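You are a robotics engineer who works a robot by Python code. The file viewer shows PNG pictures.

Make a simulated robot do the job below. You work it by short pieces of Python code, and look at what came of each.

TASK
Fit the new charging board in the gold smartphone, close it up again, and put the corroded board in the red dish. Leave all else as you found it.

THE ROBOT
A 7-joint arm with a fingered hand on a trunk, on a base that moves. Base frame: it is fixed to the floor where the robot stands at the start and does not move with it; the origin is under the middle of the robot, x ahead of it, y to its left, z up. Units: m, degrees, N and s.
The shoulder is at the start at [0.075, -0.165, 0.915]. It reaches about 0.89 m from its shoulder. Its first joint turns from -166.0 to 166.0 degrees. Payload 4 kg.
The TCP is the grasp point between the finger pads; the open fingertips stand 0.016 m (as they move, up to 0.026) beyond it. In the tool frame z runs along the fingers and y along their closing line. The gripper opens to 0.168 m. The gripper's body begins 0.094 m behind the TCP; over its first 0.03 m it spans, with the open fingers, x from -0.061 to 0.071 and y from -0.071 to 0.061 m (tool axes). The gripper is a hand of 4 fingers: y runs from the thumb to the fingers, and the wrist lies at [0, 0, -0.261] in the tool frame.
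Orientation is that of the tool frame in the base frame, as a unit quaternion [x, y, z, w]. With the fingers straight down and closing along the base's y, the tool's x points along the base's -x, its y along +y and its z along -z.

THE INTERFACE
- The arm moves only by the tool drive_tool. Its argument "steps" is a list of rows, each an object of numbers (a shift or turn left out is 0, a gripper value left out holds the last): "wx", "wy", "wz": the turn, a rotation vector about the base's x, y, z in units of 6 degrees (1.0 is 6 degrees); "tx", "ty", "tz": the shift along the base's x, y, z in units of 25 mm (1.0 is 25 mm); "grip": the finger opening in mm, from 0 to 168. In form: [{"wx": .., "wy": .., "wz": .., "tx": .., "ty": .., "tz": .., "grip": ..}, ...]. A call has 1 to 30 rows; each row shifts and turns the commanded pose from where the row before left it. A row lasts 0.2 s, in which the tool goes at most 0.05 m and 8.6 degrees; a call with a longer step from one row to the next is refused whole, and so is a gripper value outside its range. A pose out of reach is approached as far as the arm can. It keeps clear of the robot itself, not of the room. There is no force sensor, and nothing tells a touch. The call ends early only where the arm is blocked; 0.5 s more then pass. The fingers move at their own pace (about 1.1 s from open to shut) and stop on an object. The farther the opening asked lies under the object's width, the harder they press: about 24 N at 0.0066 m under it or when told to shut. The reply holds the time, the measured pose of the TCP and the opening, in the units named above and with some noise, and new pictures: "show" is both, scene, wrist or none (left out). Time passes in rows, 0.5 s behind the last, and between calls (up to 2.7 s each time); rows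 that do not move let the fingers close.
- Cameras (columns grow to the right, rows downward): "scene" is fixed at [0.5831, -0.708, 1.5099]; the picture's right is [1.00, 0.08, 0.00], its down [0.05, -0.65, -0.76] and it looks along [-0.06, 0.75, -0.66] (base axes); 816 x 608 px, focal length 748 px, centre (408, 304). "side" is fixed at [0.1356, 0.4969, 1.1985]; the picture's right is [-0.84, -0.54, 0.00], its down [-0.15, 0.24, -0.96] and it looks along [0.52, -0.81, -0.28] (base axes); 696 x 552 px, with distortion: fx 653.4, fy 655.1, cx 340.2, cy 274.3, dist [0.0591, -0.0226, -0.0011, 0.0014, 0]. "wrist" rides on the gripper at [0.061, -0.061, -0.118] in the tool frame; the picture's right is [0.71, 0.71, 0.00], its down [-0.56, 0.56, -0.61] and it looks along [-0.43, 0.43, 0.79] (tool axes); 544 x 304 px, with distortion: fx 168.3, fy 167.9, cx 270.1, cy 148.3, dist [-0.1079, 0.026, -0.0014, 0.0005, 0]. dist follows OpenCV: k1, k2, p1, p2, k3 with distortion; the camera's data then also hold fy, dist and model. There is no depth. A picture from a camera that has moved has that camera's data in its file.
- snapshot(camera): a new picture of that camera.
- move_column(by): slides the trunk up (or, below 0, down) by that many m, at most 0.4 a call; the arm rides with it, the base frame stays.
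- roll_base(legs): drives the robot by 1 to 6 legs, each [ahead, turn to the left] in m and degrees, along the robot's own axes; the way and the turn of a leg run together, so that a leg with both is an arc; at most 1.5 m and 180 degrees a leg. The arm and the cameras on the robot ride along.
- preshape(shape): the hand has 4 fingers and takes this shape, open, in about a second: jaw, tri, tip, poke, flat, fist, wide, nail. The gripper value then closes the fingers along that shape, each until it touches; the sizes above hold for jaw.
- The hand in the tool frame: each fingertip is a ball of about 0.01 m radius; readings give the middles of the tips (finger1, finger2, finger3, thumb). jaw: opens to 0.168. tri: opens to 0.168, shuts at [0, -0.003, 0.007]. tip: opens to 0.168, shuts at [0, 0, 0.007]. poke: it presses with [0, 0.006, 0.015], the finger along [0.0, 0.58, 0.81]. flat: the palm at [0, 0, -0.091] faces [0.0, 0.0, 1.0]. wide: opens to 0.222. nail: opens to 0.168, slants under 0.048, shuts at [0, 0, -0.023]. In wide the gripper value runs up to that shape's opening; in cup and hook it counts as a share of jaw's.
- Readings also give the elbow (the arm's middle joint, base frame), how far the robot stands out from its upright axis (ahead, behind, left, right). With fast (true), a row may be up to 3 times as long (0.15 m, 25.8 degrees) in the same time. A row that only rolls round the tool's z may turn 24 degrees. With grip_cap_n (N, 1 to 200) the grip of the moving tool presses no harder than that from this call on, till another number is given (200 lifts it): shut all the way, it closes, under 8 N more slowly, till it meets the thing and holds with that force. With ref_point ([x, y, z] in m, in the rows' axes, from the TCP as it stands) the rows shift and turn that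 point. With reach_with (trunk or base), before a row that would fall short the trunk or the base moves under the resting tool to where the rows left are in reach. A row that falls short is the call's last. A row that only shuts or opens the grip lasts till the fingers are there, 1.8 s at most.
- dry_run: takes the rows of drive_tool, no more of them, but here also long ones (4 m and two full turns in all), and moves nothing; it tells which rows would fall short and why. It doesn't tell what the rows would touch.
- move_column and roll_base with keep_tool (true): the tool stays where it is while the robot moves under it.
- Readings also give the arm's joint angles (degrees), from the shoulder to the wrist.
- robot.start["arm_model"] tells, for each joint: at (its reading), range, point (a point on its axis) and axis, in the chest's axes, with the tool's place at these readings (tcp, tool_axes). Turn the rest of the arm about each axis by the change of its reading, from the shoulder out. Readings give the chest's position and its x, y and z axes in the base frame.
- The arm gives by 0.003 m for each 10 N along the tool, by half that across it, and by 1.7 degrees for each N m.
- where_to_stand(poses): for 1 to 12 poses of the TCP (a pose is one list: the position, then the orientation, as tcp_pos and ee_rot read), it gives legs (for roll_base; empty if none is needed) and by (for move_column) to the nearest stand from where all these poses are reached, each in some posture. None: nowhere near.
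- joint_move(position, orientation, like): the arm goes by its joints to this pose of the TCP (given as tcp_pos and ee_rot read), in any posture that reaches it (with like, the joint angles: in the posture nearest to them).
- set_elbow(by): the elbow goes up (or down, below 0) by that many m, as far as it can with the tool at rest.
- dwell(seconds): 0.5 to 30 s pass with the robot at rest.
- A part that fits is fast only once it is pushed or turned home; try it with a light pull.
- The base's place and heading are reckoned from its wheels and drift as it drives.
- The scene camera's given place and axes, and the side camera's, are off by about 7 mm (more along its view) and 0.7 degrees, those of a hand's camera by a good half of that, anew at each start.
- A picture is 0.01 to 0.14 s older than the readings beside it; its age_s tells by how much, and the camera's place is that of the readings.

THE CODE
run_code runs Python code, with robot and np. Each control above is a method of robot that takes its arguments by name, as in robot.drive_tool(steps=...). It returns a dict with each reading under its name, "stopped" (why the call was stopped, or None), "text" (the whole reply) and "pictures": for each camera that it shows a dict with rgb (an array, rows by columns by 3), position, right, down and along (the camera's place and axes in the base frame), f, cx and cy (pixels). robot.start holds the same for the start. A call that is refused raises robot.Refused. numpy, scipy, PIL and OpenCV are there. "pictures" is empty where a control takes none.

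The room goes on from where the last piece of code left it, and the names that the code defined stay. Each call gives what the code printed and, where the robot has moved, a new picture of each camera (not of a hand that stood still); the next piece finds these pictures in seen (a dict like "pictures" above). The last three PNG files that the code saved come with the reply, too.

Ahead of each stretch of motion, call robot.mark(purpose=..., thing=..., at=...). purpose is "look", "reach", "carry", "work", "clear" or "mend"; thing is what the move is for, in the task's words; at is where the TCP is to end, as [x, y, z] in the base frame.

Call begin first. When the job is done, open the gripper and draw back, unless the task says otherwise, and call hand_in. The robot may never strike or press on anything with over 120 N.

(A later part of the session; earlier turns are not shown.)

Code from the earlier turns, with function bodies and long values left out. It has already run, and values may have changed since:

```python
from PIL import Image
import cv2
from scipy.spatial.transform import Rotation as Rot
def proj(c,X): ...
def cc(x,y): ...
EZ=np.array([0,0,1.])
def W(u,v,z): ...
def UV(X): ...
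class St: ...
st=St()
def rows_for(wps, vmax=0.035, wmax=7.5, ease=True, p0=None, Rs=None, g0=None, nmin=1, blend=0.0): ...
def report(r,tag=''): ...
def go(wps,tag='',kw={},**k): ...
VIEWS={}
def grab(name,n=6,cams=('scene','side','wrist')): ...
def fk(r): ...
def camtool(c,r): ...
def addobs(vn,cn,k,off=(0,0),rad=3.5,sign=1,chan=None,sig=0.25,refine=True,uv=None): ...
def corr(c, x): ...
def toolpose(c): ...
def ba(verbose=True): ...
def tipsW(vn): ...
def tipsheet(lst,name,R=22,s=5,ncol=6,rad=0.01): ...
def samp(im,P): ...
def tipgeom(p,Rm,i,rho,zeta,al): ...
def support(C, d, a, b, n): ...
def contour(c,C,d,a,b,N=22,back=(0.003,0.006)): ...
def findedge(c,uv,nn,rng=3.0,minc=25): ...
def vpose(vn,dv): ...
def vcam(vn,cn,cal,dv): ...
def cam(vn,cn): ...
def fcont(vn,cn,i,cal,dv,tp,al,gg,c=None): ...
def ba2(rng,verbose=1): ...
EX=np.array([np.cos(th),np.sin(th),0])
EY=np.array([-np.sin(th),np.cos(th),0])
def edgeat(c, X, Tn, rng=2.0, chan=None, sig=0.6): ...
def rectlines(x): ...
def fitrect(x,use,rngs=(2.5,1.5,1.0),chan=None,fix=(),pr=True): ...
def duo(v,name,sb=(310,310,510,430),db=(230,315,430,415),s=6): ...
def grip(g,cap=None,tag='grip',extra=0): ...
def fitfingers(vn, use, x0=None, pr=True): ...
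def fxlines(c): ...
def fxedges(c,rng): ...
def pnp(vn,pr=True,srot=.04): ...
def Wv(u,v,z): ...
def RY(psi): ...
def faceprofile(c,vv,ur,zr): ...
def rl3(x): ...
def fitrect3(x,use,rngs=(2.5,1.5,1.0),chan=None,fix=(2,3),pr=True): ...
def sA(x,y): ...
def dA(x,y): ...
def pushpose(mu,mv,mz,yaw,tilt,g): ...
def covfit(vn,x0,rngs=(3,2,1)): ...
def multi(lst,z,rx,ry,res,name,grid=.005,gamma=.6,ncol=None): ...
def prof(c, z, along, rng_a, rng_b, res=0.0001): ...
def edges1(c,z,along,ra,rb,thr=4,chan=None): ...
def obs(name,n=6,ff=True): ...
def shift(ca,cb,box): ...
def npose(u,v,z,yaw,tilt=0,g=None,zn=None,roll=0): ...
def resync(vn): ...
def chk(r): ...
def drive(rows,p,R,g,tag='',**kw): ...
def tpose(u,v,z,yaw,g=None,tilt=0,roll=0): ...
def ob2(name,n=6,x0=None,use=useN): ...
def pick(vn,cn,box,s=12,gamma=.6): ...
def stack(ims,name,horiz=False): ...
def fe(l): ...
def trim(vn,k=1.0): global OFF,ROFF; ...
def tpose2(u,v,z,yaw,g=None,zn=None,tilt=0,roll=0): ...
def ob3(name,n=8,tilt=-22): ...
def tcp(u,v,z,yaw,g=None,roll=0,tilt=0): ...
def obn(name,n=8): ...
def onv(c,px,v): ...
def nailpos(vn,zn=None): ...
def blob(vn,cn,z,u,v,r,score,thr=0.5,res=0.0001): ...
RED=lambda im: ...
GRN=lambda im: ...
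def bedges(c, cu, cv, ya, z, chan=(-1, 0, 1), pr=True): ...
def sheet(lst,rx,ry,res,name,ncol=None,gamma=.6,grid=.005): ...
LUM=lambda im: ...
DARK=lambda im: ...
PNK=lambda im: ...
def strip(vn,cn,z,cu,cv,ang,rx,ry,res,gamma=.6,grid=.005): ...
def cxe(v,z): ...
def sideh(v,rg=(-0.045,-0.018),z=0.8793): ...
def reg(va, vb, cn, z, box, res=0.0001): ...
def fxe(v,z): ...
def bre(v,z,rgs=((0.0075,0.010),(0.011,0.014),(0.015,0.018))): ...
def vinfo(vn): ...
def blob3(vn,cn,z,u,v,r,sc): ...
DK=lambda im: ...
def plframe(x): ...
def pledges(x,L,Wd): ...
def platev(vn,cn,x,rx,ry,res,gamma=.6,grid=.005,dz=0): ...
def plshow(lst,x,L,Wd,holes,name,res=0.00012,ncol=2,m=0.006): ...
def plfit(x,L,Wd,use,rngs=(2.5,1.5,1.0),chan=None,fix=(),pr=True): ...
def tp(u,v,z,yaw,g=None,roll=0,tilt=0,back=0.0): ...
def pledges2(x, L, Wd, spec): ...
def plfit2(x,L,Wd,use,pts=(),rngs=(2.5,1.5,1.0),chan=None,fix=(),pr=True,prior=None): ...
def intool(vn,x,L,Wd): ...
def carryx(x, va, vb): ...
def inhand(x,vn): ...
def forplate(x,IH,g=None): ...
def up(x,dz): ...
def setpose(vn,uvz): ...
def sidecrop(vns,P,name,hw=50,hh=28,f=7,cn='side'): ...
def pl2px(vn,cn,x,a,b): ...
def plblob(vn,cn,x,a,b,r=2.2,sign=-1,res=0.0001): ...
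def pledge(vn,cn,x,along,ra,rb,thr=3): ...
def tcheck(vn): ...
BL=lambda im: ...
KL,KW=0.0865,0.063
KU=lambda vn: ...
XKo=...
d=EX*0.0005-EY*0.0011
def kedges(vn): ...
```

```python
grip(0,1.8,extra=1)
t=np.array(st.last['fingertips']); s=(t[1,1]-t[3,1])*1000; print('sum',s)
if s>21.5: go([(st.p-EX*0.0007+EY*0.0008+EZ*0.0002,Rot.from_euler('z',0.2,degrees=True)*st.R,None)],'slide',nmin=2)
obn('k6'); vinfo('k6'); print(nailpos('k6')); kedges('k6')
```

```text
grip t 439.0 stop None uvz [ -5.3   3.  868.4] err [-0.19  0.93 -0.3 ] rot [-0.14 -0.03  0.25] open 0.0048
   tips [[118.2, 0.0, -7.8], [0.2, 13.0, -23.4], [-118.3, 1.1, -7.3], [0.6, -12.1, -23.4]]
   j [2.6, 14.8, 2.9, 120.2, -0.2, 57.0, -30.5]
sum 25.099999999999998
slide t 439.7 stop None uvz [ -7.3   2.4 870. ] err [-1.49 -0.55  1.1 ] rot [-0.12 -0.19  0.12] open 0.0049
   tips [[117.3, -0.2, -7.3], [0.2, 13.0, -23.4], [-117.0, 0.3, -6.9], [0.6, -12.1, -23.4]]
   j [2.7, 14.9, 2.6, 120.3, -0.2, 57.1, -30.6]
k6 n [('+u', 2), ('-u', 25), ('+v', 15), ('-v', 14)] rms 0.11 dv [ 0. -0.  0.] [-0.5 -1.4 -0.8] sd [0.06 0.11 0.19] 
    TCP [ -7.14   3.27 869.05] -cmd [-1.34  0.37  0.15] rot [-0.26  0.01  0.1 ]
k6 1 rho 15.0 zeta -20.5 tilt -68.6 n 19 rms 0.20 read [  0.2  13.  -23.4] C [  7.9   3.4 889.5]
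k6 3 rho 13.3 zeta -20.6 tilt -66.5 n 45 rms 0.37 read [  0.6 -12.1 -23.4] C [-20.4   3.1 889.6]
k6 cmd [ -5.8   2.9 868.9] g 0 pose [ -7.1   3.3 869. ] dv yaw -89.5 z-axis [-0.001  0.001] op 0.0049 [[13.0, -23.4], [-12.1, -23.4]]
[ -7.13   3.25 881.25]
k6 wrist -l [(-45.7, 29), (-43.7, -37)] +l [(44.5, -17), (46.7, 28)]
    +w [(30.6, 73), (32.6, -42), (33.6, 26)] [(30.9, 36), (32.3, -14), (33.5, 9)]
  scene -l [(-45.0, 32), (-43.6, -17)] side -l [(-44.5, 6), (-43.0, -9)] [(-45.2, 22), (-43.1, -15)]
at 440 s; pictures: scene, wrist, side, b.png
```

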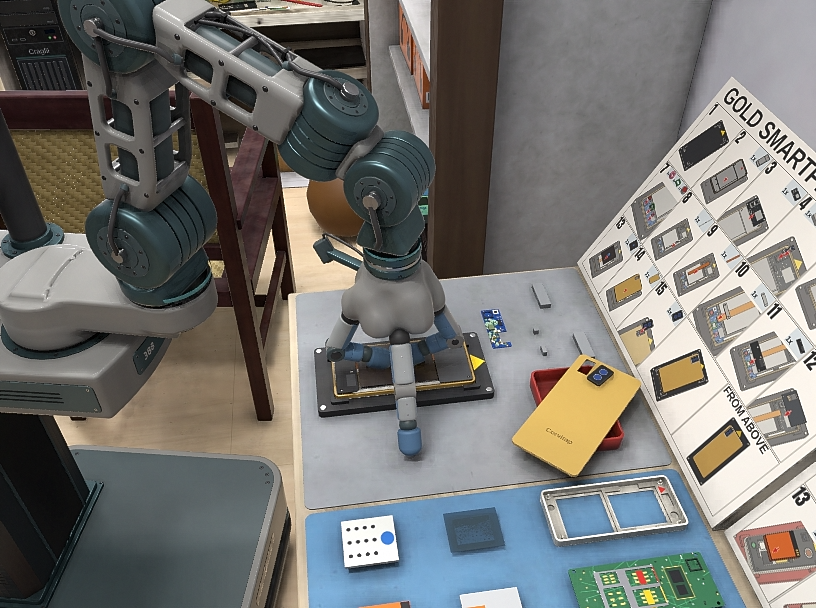

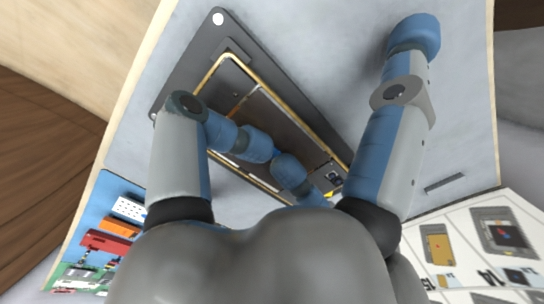

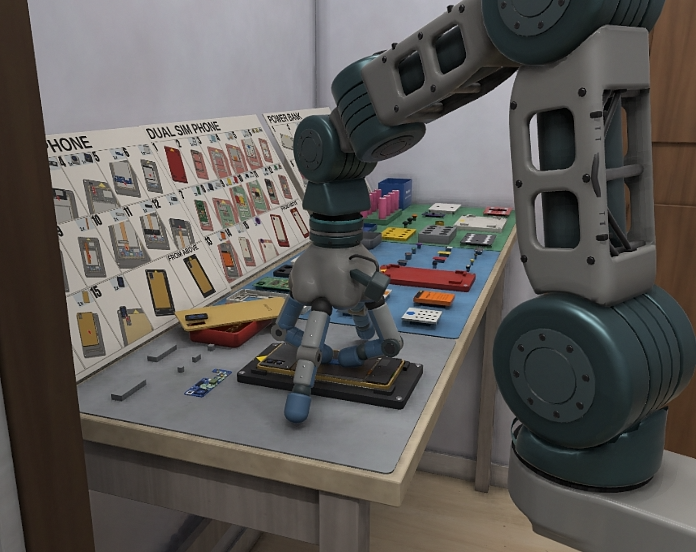

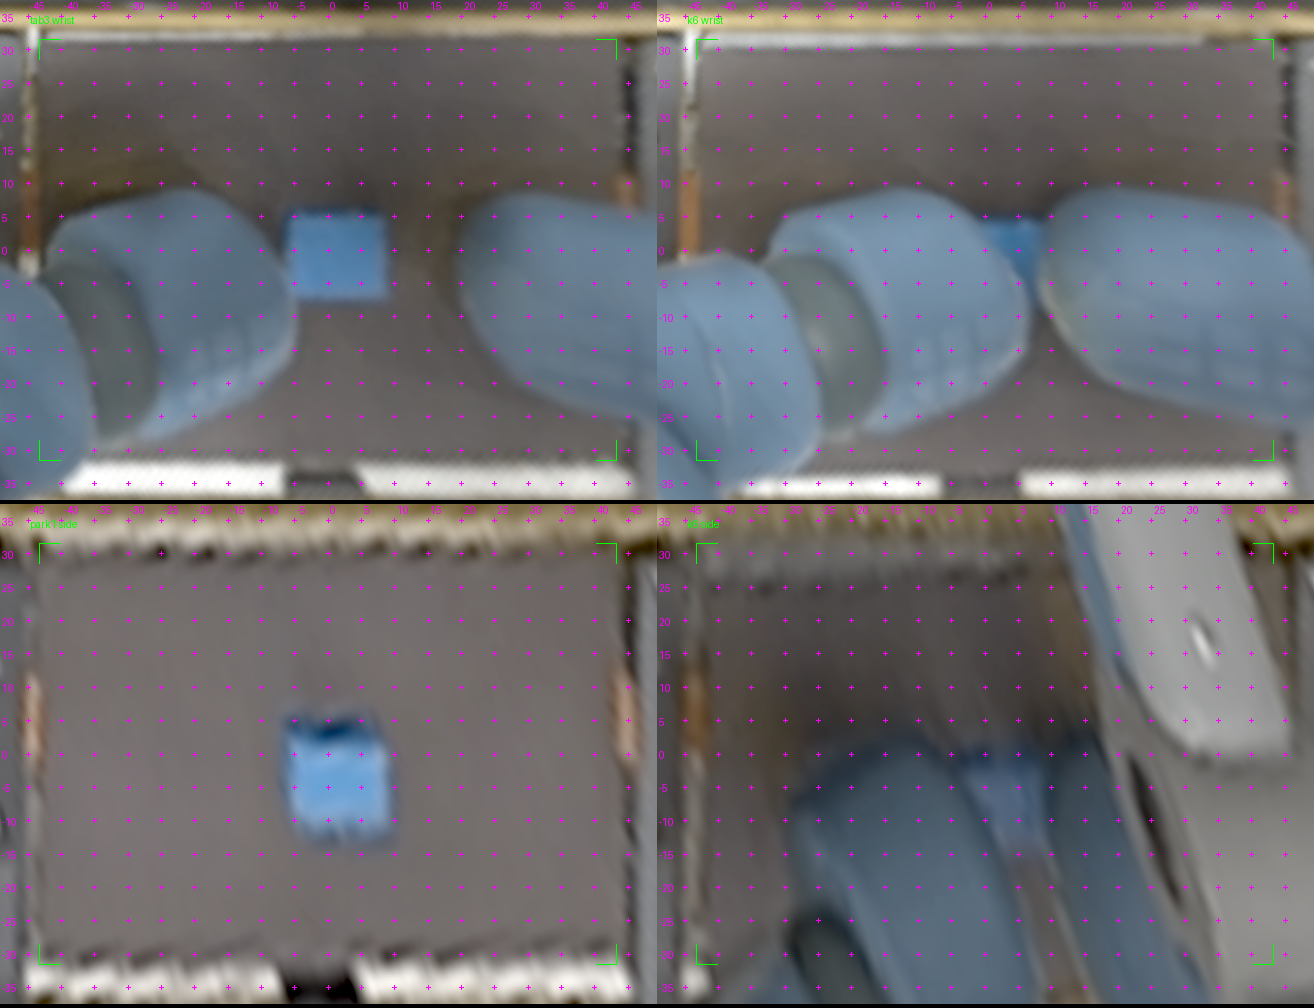

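```python
go([(st.p+EY*0.0006-EZ*0.0009,None,None)],'set',nmin=2)
obn('k7'); vinfo('k7'); print(nailpos('k7')); kedges('k7')
```

```text
set t 440.1 stop None uvz [ -6.7   3.1 868.3] err [-0.9  -0.36  0.3 ] rot [-0.23  0.04 -0.04] open 0.0052
   tips [[115.8, -0.2, -6.3], [0.2, 13.0, -23.4], [-117.0, 0.3, -6.9], [0.6, -12.1, -23.4]]
   j [2.7, 14.9, 2.7, 120.4, -0.2, 56.9, -30.5]
k7 n [('+u', 2), ('-u', 25), ('+v', 14), ('-v', 14)] rms 0.14 dv [0.01 0.   0.02] [-1.6 -1.9 -0.6] sd [0.06 0.12 0.19] 
    TCP [ -7.16   3.21 867.7 ] -cmd [-1.36 -0.29 -0.3 ] rot [-0.26 -0.05  0.02]
k7 1 rho 14.9 zeta -20.8 tilt -80.1 n 18 rms 0.23 read [  0.2  13.  -23.4] C [  7.8   3.3 888.5]
k7 3 rho 13.4 zeta -20.5 tilt -66.1 n 44 rms 0.34 read [  0.6 -12.1 -23.4] C [-20.5   3.1 888.2]
k7 cmd [ -5.8   3.5 868. ] g 0 pose [ -7.2   3.2 867.7] dv yaw -89.6 z-axis [0.    0.001] op 0.0052 [[13.0, -23.4], [-12.1, -23.4]]
[ -7.16   3.21 879.9 ]
k7 wrist -l [(-45.6, 26), (-43.8, -42)] +l [(44.1, -20), (46.4, 29)]
    +w [(31.1, 86), (32.7, -46), (33.6, 25)] [(31.1, 45), (32.6, -13)]
  scene -l [(-45.1, 28), (-43.7, -14)] side -l [(-45.3, 9), (-43.8, -10)] [(-45.4, 22), (-43.7, -17)]
at 440 s; pictures: scene, wrist, side, b.png
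```

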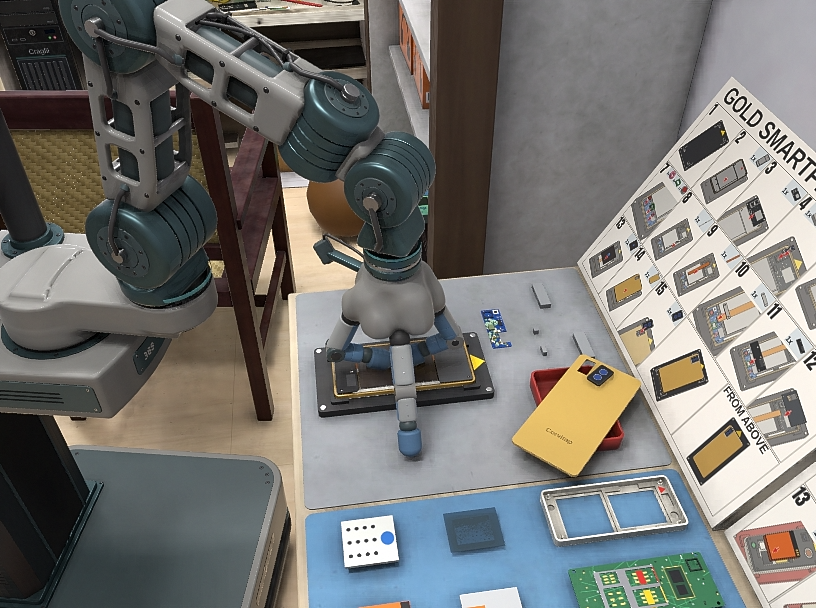

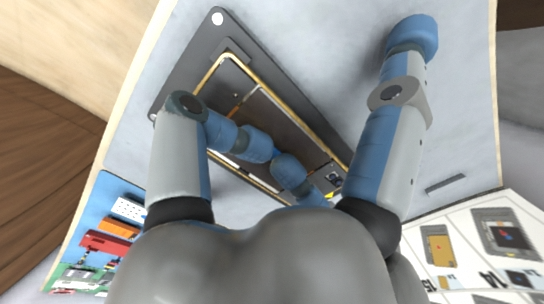

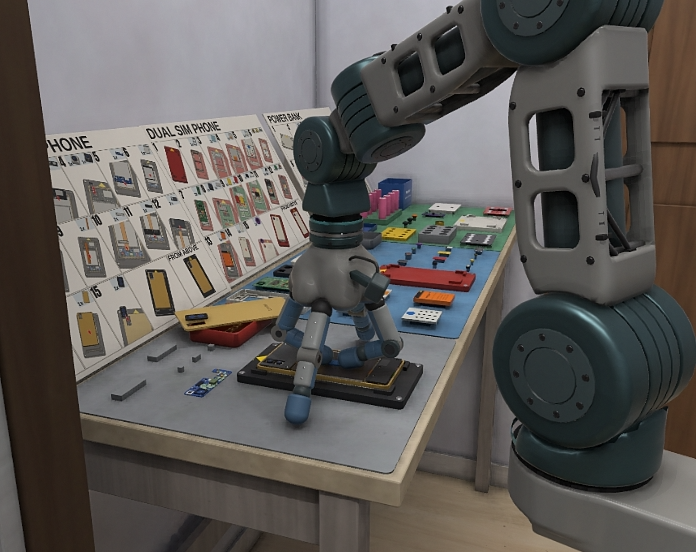

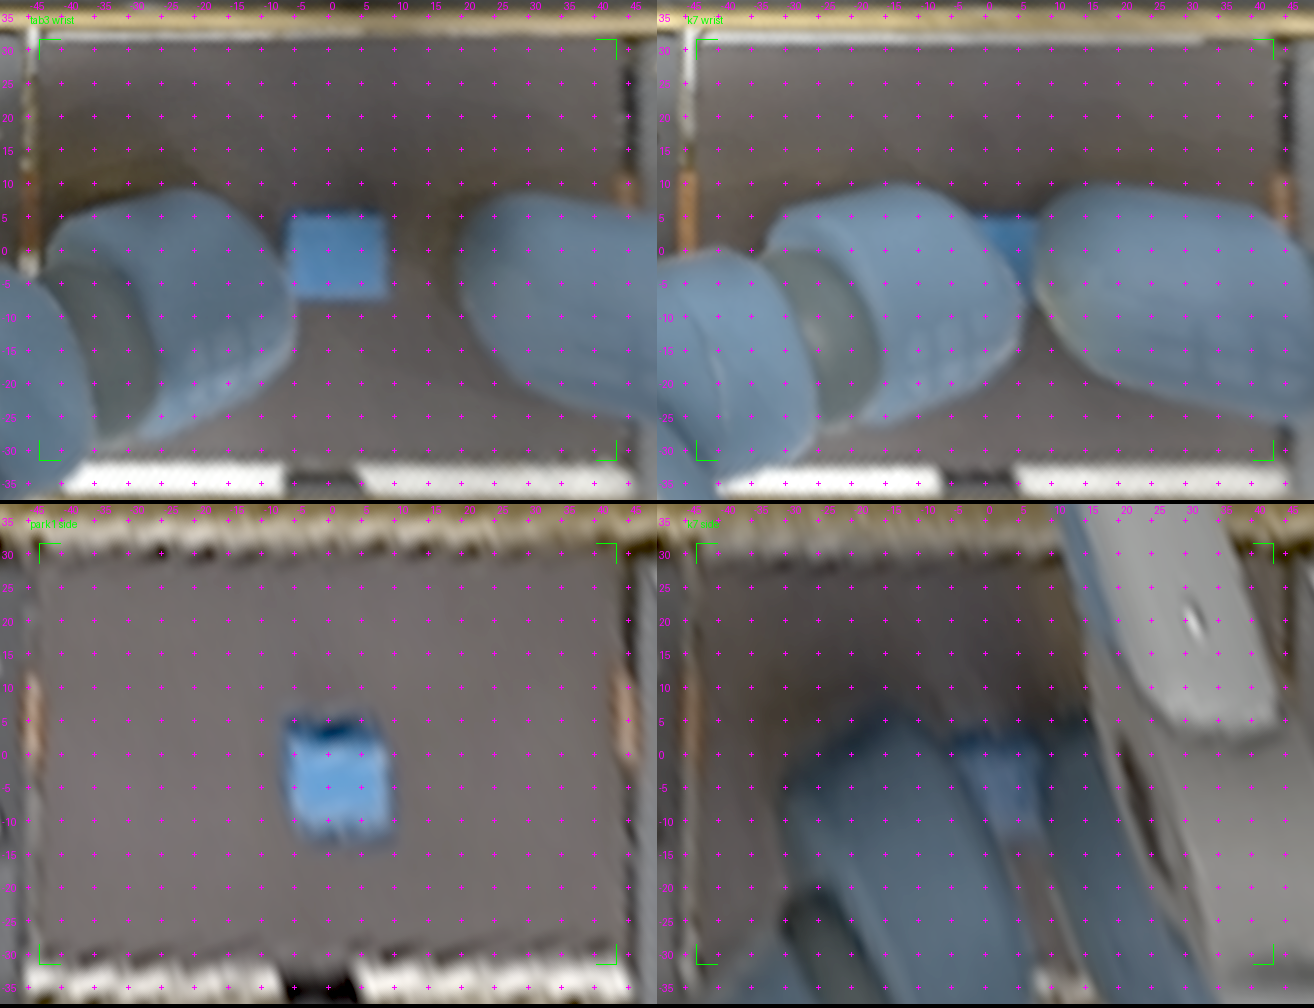

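```python
im=VIEWS['k7']['scene']['f32']; 
A=cv2.resize(im[130:520,570:816].astype(np.uint8),None,fx=4,fy=4,interpolation=cv2.INTER_CUBIC); Image.fromarray(A).save('a.png')
im=VIEWS['k7']['side']['f32']; 
A=cv2.resize((255*(im[130:380,45:200]/255.)**.7).astype(np.uint8),None,fx=6,fy=6,interpolation=cv2.INTER_CUBIC); Image.fromarray(A).save('b.png')
```

```text
at 440 s; pictures: a.png, b.png
```

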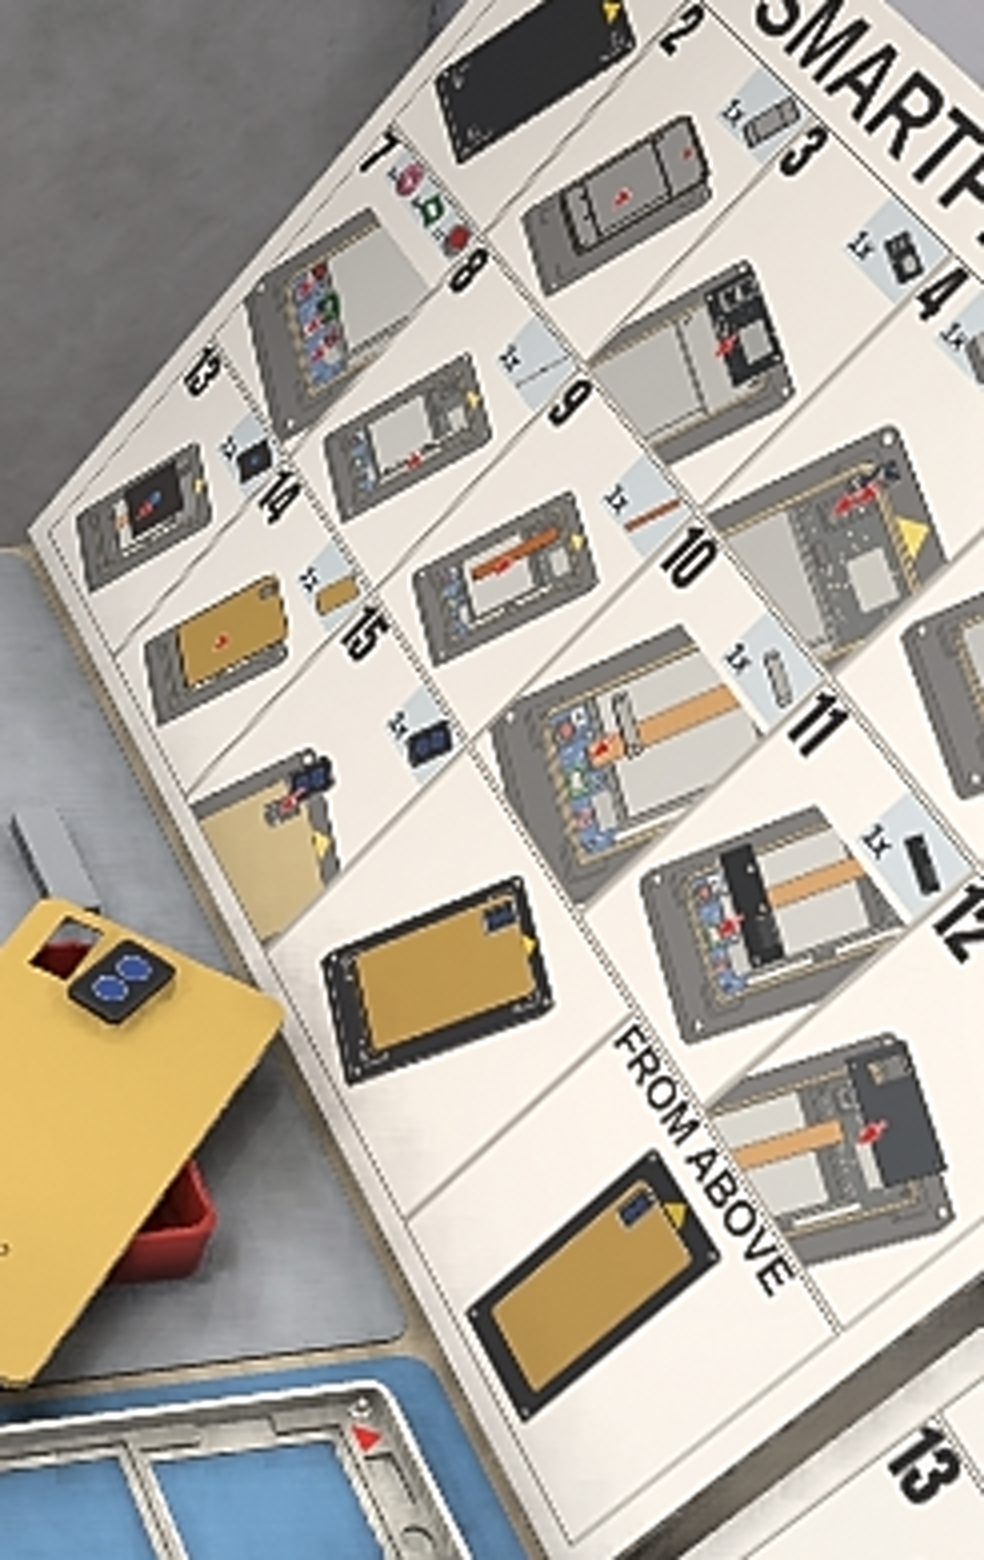

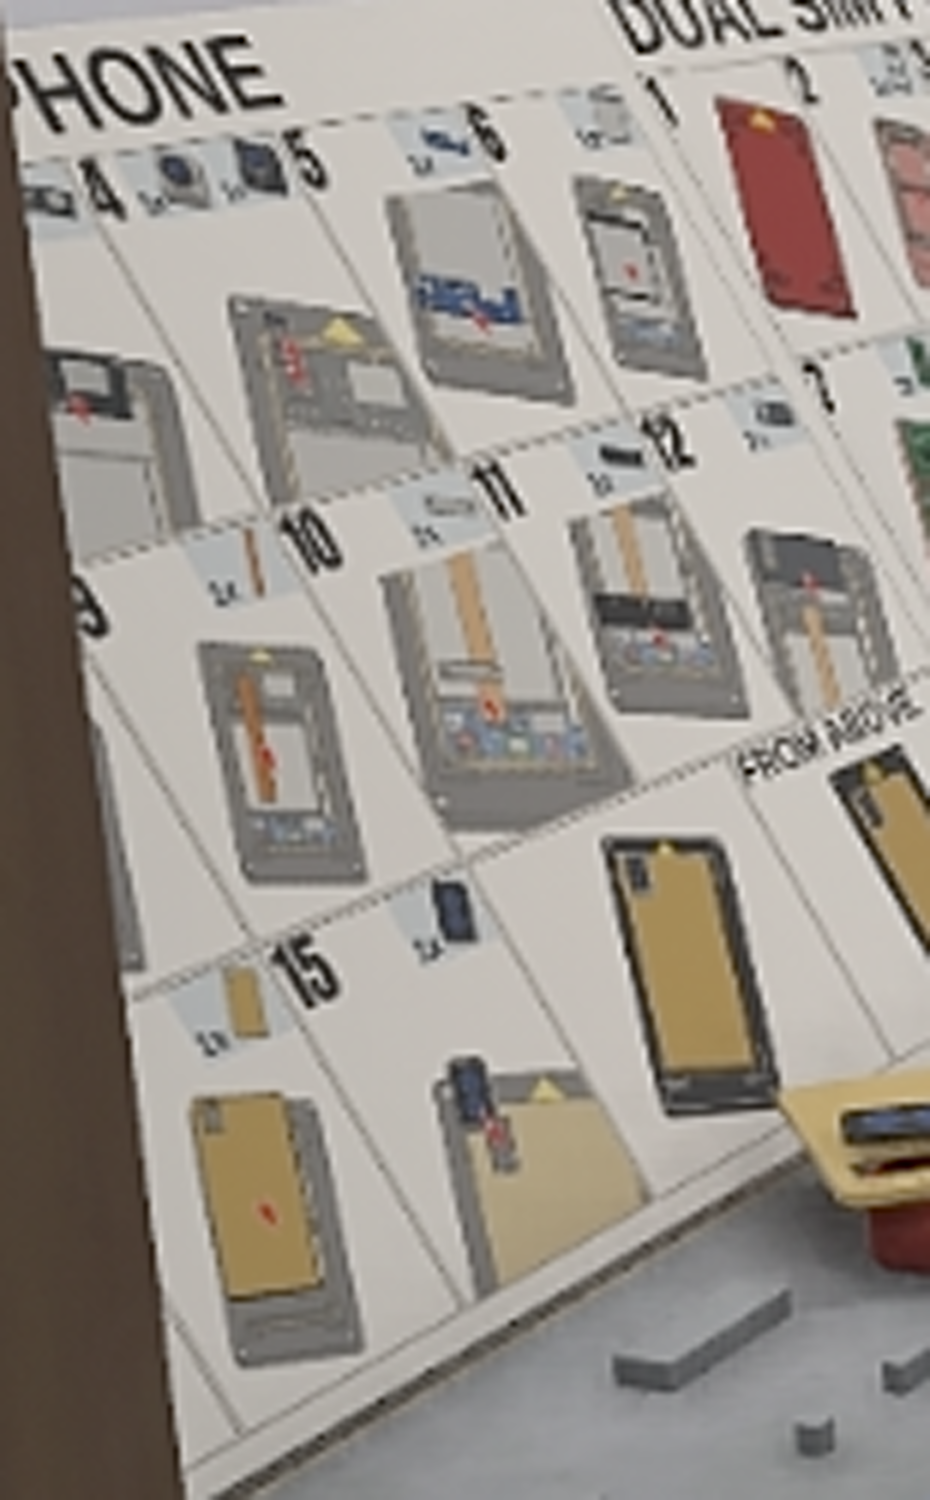

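```python
robot.mark(purpose='work',thing='charging coil',at=[float(a) for a in W(-0.0066,0.0031,0.8675)])
grip(10,None,'open')
go([(st.p-EZ*0.0068,None,None)],'press',vmax=0.003)
obn('k8'); vinfo('k8'); print(nailpos('k8')); kedges('k8')
for vn in ['appr2b','cov_pre','cov_grip','cov_pull','cov_pre2','cov_pre3','cov_grip2','cov_pull2','cov_grip3','cov_pull3','cov_up','push0','push1','push2','g4','g4b','park0','park1']:
    vinfo(vn); r=VIEWS[vn]['r']; print('      ',r.get('shape'),np.round(np.array(r['fingertips'])[[0,2]]*1000,1).tolist(),[v for k,v in r.items() if 'joint' in k and 'angle' in k])
```

```text
open t 441.2 stop None uvz [ -6.7   3.1 868.3] err [-0.9  -0.36  0.3 ] rot [-0.23  0.04 -0.04] open 0.0097
   tips [[121.9, 0.0, -11.8], [0.4, 15.3, -22.9], [-123.0, 0.4, -11.2], [-0.1, -14.4, -22.8]]
   j [2.7, 14.9, 2.7, 120.4, -0.2, 56.9, -30.5]
press t 442.7 stop None uvz [ -6.6   3.4 866. ] err [-0.83 -0.07  4.8 ] rot [-0.12 -0.19  0.12] open 0.0108
   tips [[123.7, 0.0, -12.2], [0.0, 13.6, -24.6], [-123.5, -0.1, -11.6], [-0.7, -12.8, -24.5]]
   j [2.6, 14.9, 3.0, 120.8, -0.2, 56.1, -30.5]
k8 n [('-u', 25), ('+v', 16), ('-v', 13)] rms 0.13 dv [0.   0.   0.02] [-1.2 -0.6 -0.3] sd [0.07 0.11 0.21] 
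    TCP [ -7.07   3.5  864.74] -cmd [-1.27 -0.    3.54] rot [-0.3  -0.22  0.03]
k8 1 rho 15.8 zeta -22.8 tilt -80.2 n 20 rms 0.27 read [  0.   13.6 -24.6] C [  8.6   3.6 887.6]
k8 3 rho 14.8 zeta -22.2 tilt -66.8 n 39 rms 0.28 read [ -0.7 -12.8 -24.5] C [-22.    3.4 886.9]
k8 cmd [ -5.8   3.5 861.2] g 10 pose [ -7.1   3.5 864.7] dv yaw -89.6 z-axis [ 0.003 -0.001] op 0.0108 [[13.6, -24.6], [-12.8, -24.5]]
[ -7.1    3.51 876.94]
k8 wrist -l [(-46.0, 30), (-44.8, -28)] +l [(43.7, -18), (46.2, 26)]
    +w [(31.3, 122), (32.7, -75), (33.7, 28)] [(31.1, 55), (32.8, -17)]
  scene -l [(-45.1, 44), (-43.7, -33), (-42.4, 6)] side -l [(-45.6, 6), (-44.1, -6)] [(-45.5, 20), (-44.0, -16)]
appr2b cmd [  1.3   4.  922. ] g 136 pose [  0.4   3.2 921. ] dv yaw -45.0 z-axis [ 0.002 -0.004] op 0.1369 [[77.4, 7.1], [-78.4, 6.8]]
       jaw [[77.4, -0.5, 6.4], [-77.3, -0.3, 7.1]] [[20.6, -13.5, -0.3, 112.7, 0.4, 67.5, -65.2]]
cov_pre cmd [  0.8   0.6 891.6] g 126 pose [  0.   -0.2 891. ] dv yaw -45.0 z-axis [ 0.003 -0.005] op 0.1279 [[72.4, 6.5], [-73.4, 7.0]]
       jaw [[72.2, -0.2, 7.5], [-71.8, -0.2, 7.5]] [[21.0, -13.6, 2.0, 116.4, 0.3, 61.5, -65.5]]
cov_grip cmd [  0.8   0.6 891.6] g 106 pose [  0.1   0.  893.1] dv yaw -44.9 z-axis [ 0.003 -0.007] op 0.1068 [[62.4, 6.6], [-62.6, 7.4]]
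       jaw [[63.7, 0.2, 6.9], [-61.7, -0.4, 7.1]] [[21.0, -13.7, 1.7, 116.2, 0.5, 61.7, -65.6]]
cov_pull cmd [  0.8   0.6 899.6] g 106 pose [  0.3   0.1 898.3] dv yaw -45.0 z-axis [ 0.002 -0.003] op 0.1037 [[61.0, 6.9], [-62.6, 7.4]]
       jaw [[62.6, -0.5, 6.8], [-60.8, -0.2, 7.3]] [[21.0, -13.6, 1.4, 115.4, 0.4, 63.0, -65.5]]
cov_pre2 cmd [  0.8   0.6 904.8] g 168 pose [  0.5  -0.6 903.8] dv yaw -0.2 z-axis [-0.    -0.005] op 0.1675 [[93.4, 7.1], [-92.9, 7.3]]
       jaw [[92.8, -0.3, 7.1], [-93.3, -0.2, 7.0]] [[27.2, -22.9, 2.4, 113.2, 0.5, 64.4, -107.4]]
cov_pre3 cmd [  0.5   1.1 891. ] g 168 pose [  0.3  -0.1 890.5] dv yaw 0.4 z-axis [-0.     0.004] op 0.1675 [[93.4, 7.1], [-92.9, 7.3]]
       jaw [[92.8, -0.3, 7.1], [-93.3, -0.2, 7.0]] [[27.5, -22.8, 3.5, 114.6, -0.6, 61.9, -107.3]]
cov_grip2 cmd [  0.5   1.1 891. ] g 60 pose [  0.5  -0.4 891.7] dv yaw 0.3 z-axis [0.003 0.002] op 0.1011 [[45.2, 5.8], [-43.7, 6.3]]
       jaw [[86.7, 0.6, 7.7], [-85.3, 0.3, 8.1]] [[27.5, -22.8, 3.4, 114.5, -0.5, 62.1, -107.3]]
cov_pull2 cmd [  0.5   1.1 898. ] g 60 pose [  0.6   0.3 898.1] dv yaw 0.3 z-axis [0.001 0.004] op 0.0981 [[40.7, 5.1], [-39.9, 5.5]]
       jaw [[86.4, -0.2, 7.7], [-84.0, 0.4, 7.1]] [[27.5, -22.7, 2.9, 113.8, -0.6, 63.4, -107.3]]
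cov_grip3 cmd [  0.5   1.1 889. ] g 60 pose [ -0.3  -0.4 888.8] dv yaw -0.1 z-axis [0.002 0.003] op 0.1036 [[48.5, 7.0], [-48.4, 7.2]]
       jaw [[86.9, -0.3, 7.9], [-86.6, -0.1, 7.4]] [[27.5, -22.7, 3.5, 115.0, -0.5, 61.5, -106.9]]
cov_pull3 cmd [  0.5   1.1 894. ] g 60 pose [ -0.    0.9 893.9] dv yaw -0.2 z-axis [0.002 0.005] op 0.1006 [[45.5, 6.3], [-43.1, 5.4]]
       jaw [[86.9, -0.3, 7.9], [-86.6, -0.1, 7.4]] [[27.4, -22.7, 3.1, 114.5, -0.6, 62.5, -106.8]]
cov_up cmd [  0.5  11.1 965.8] g 60 pose [ -0.1  10.3 964.6] dv yaw -0.2 z-axis [0.001 0.005] op 0.0657 [[38.9, 5.8], [-38.4, 6.3]]
       jaw [[48.2, 0.6, 7.2], [-47.1, 0.2, 7.0]] [[25.9, -22.0, -1.4, 105.1, -1.1, 76.4, -105.4]]
push0 cmd [ 48.4  34.2 894.4] g 128 pose [ 48.6  33.5 893.7] dv yaw -37.5 z-axis [ 0.029 -0.203] op 0.1301 [[73.1, 6.5], [-73.3, 6.9]]
       jaw [[72.7, 0.3, 7.7], [-73.2, 0.3, 7.7]] [[12.7, -22.6, 5.9, 112.8, 21.7, 57.2, -74.8]]
push1 cmd [ 47.5   6.9 900.4] g 128 pose [ 47.1   6.  900.3] dv yaw -45.5 z-axis [ 0.    -0.204] op 0.1303 [[73.1, 6.5], [-73.3, 6.9]]
       jaw [[72.7, 0.3, 7.7], [-73.2, 0.3, 7.7]] [[13.9, -20.0, 7.8, 109.0, 23.5, 59.7, -72.5]]
push2 cmd [ 48.   -1.7 890.6] g 128 pose [ 47.8  -2.5 890.7] dv yaw -44.8 z-axis [ 0.    -0.001] op 0.1303 [[73.1, 6.5], [-73.3, 6.9]]
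       jaw [[72.7, 0.3, 7.7], [-73.2, 0.3, 7.7]] [[19.6, -13.5, 11.3, 104.8, -0.1, 63.9, -63.9]]
g4 cmd [-70.5   4.7 870.1] g 0 pose [-70.5   4.9 868.6] dv yaw -90.6 z-axis [-0.001  0.012] op 0.0026 [[12.4, -23.0], [-10.6, -23.6]]
       nail [[122.3, 0.1, -9.6], [-121.6, 0.5, -10.6]] [[5.3, 18.2, -8.8, 132.7, -0.9, 56.6, -34.9]]
g4b cmd [ 48.    2.1 895.7] g 111 pose [ 48.6   1.4 895.7] dv yaw -44.9 z-axis [ 0.001 -0.   ] op 0.112 [[64.6, 7.1], [-66.2, 7.2]]
       jaw [[64.3, 0.0, 7.5], [-64.9, 0.0, 6.8]] [[19.2, -13.6, 10.7, 104.6, -0.1, 64.7, -63.4]]
park0 cmd [190.1 -87.2 905.3] g 111 pose [189.  -86.7 905.9] dv yaw -0.0 z-axis [-0.     0.003] op 0.1119 [[64.6, 7.1], [-65.2, 6.9]]
       jaw [[64.3, 0.0, 7.5], [-64.9, 0.0, 6.8]] [[12.2, -0.2, 56.6, 28.6, 2.4, 94.9, -117.0]]
park1 cmd [190.4 -88.4 893.1] g 126 pose [190.7 -89.4 893.3] dv yaw -0.2 z-axis [0.002 0.002] op 0.1275 [[73.1, 7.1], [-71.7, 6.9]]
       jaw [[71.8, 0.1, 7.6], [-71.6, 0.2, 6.5]] [[12.4, -0.8, 56.0, 32.4, 5.5, 91.7, -119.7]]
at 443 s; pictures: scene, wrist, side, b.png
```

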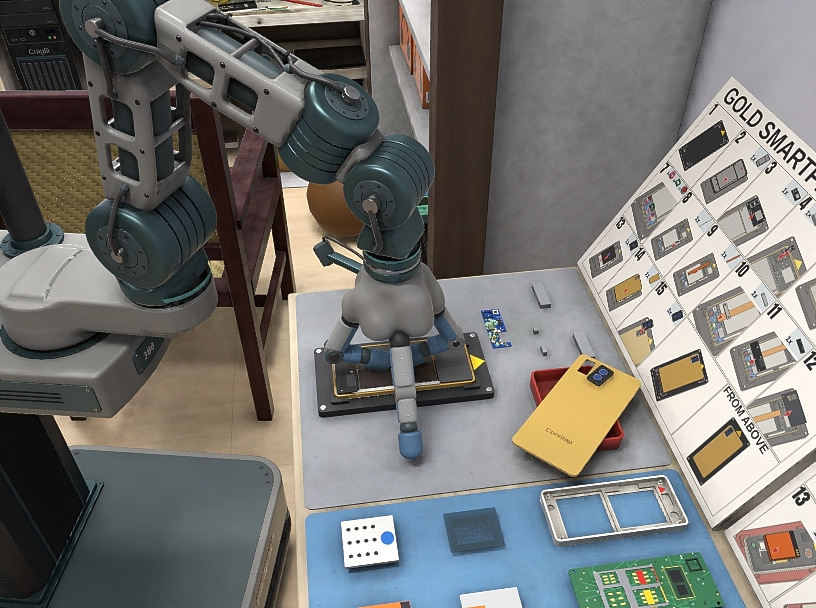

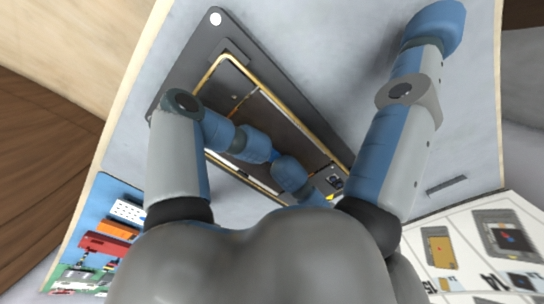

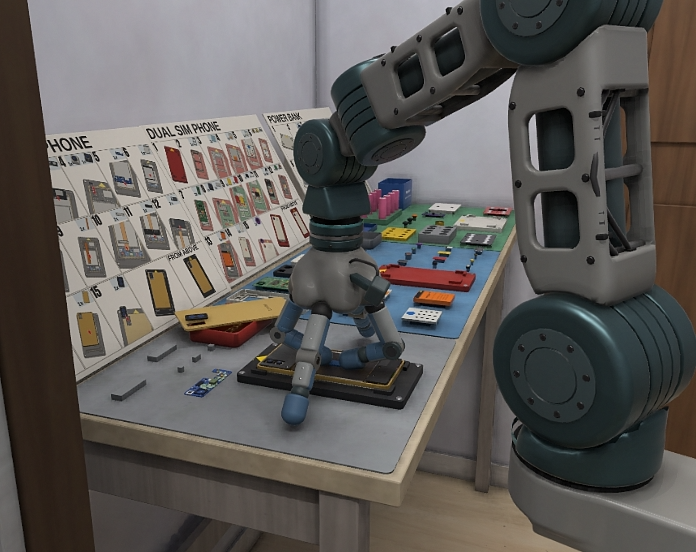

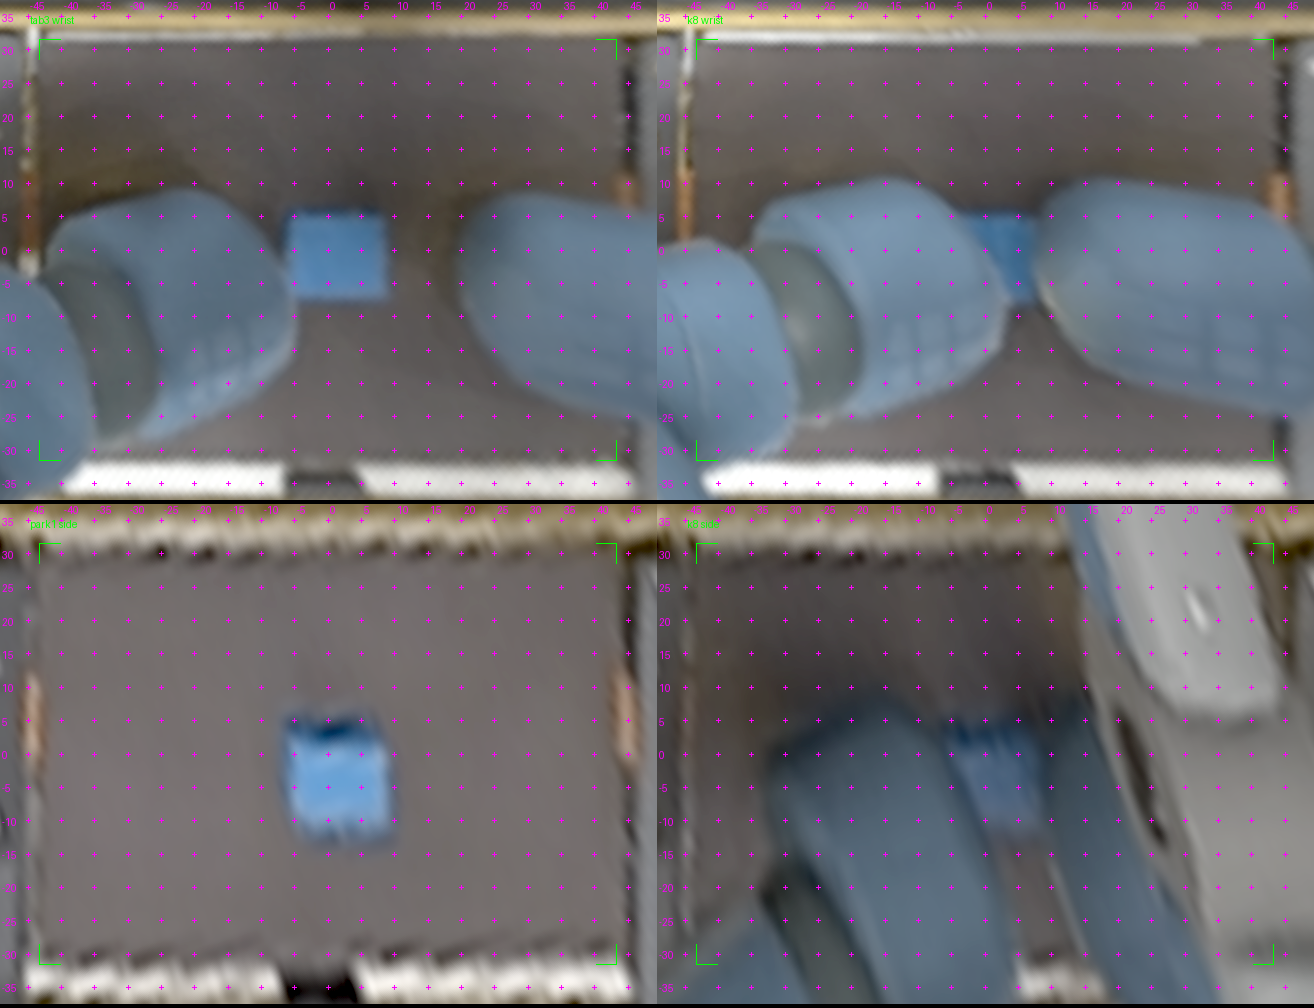

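```python
sheet([('t0','scene',0.8747),('k0','side',0.8747)],(-0.11,0.11),(-0.06,0.06),0.00016,'a.png',ncol=1,gamma=.4,grid=.01)
sheet([('start','scene',0.8832),('cov_pre','wrist',0.8832)],(-0.095,0.095),(-0.055,0.055),0.00014,'b.png',ncol=1,gamma=.7,grid=.005)
def crop(vn,cn,P,hw,hh,f,g=.6):
    c=cam(vn,cn); ctr=proj(c,P[None])[0].astype(int)
    im=VIEWS[vn][cn]['f32'][max(0,ctr[1]-hh):ctr[1]+hh,max(0,ctr[0]-hw):ctr[0]+hw]
    return cv2.resize((255*(im/255.)**g).astype(np.uint8),None,fx=f,fy=f,interpolation=cv2.INTER_CUBIC)
stack([crop('start','side',W(0,0,0.88),100,35,7),crop('k0','side',W(0,0,0.88),100,35,7),crop('k0','side',W(0.18,-0.1,0.88),100,30,7)],'c.png')
```

```text
at 443 s; pictures: a.png, b.png, c.png
```

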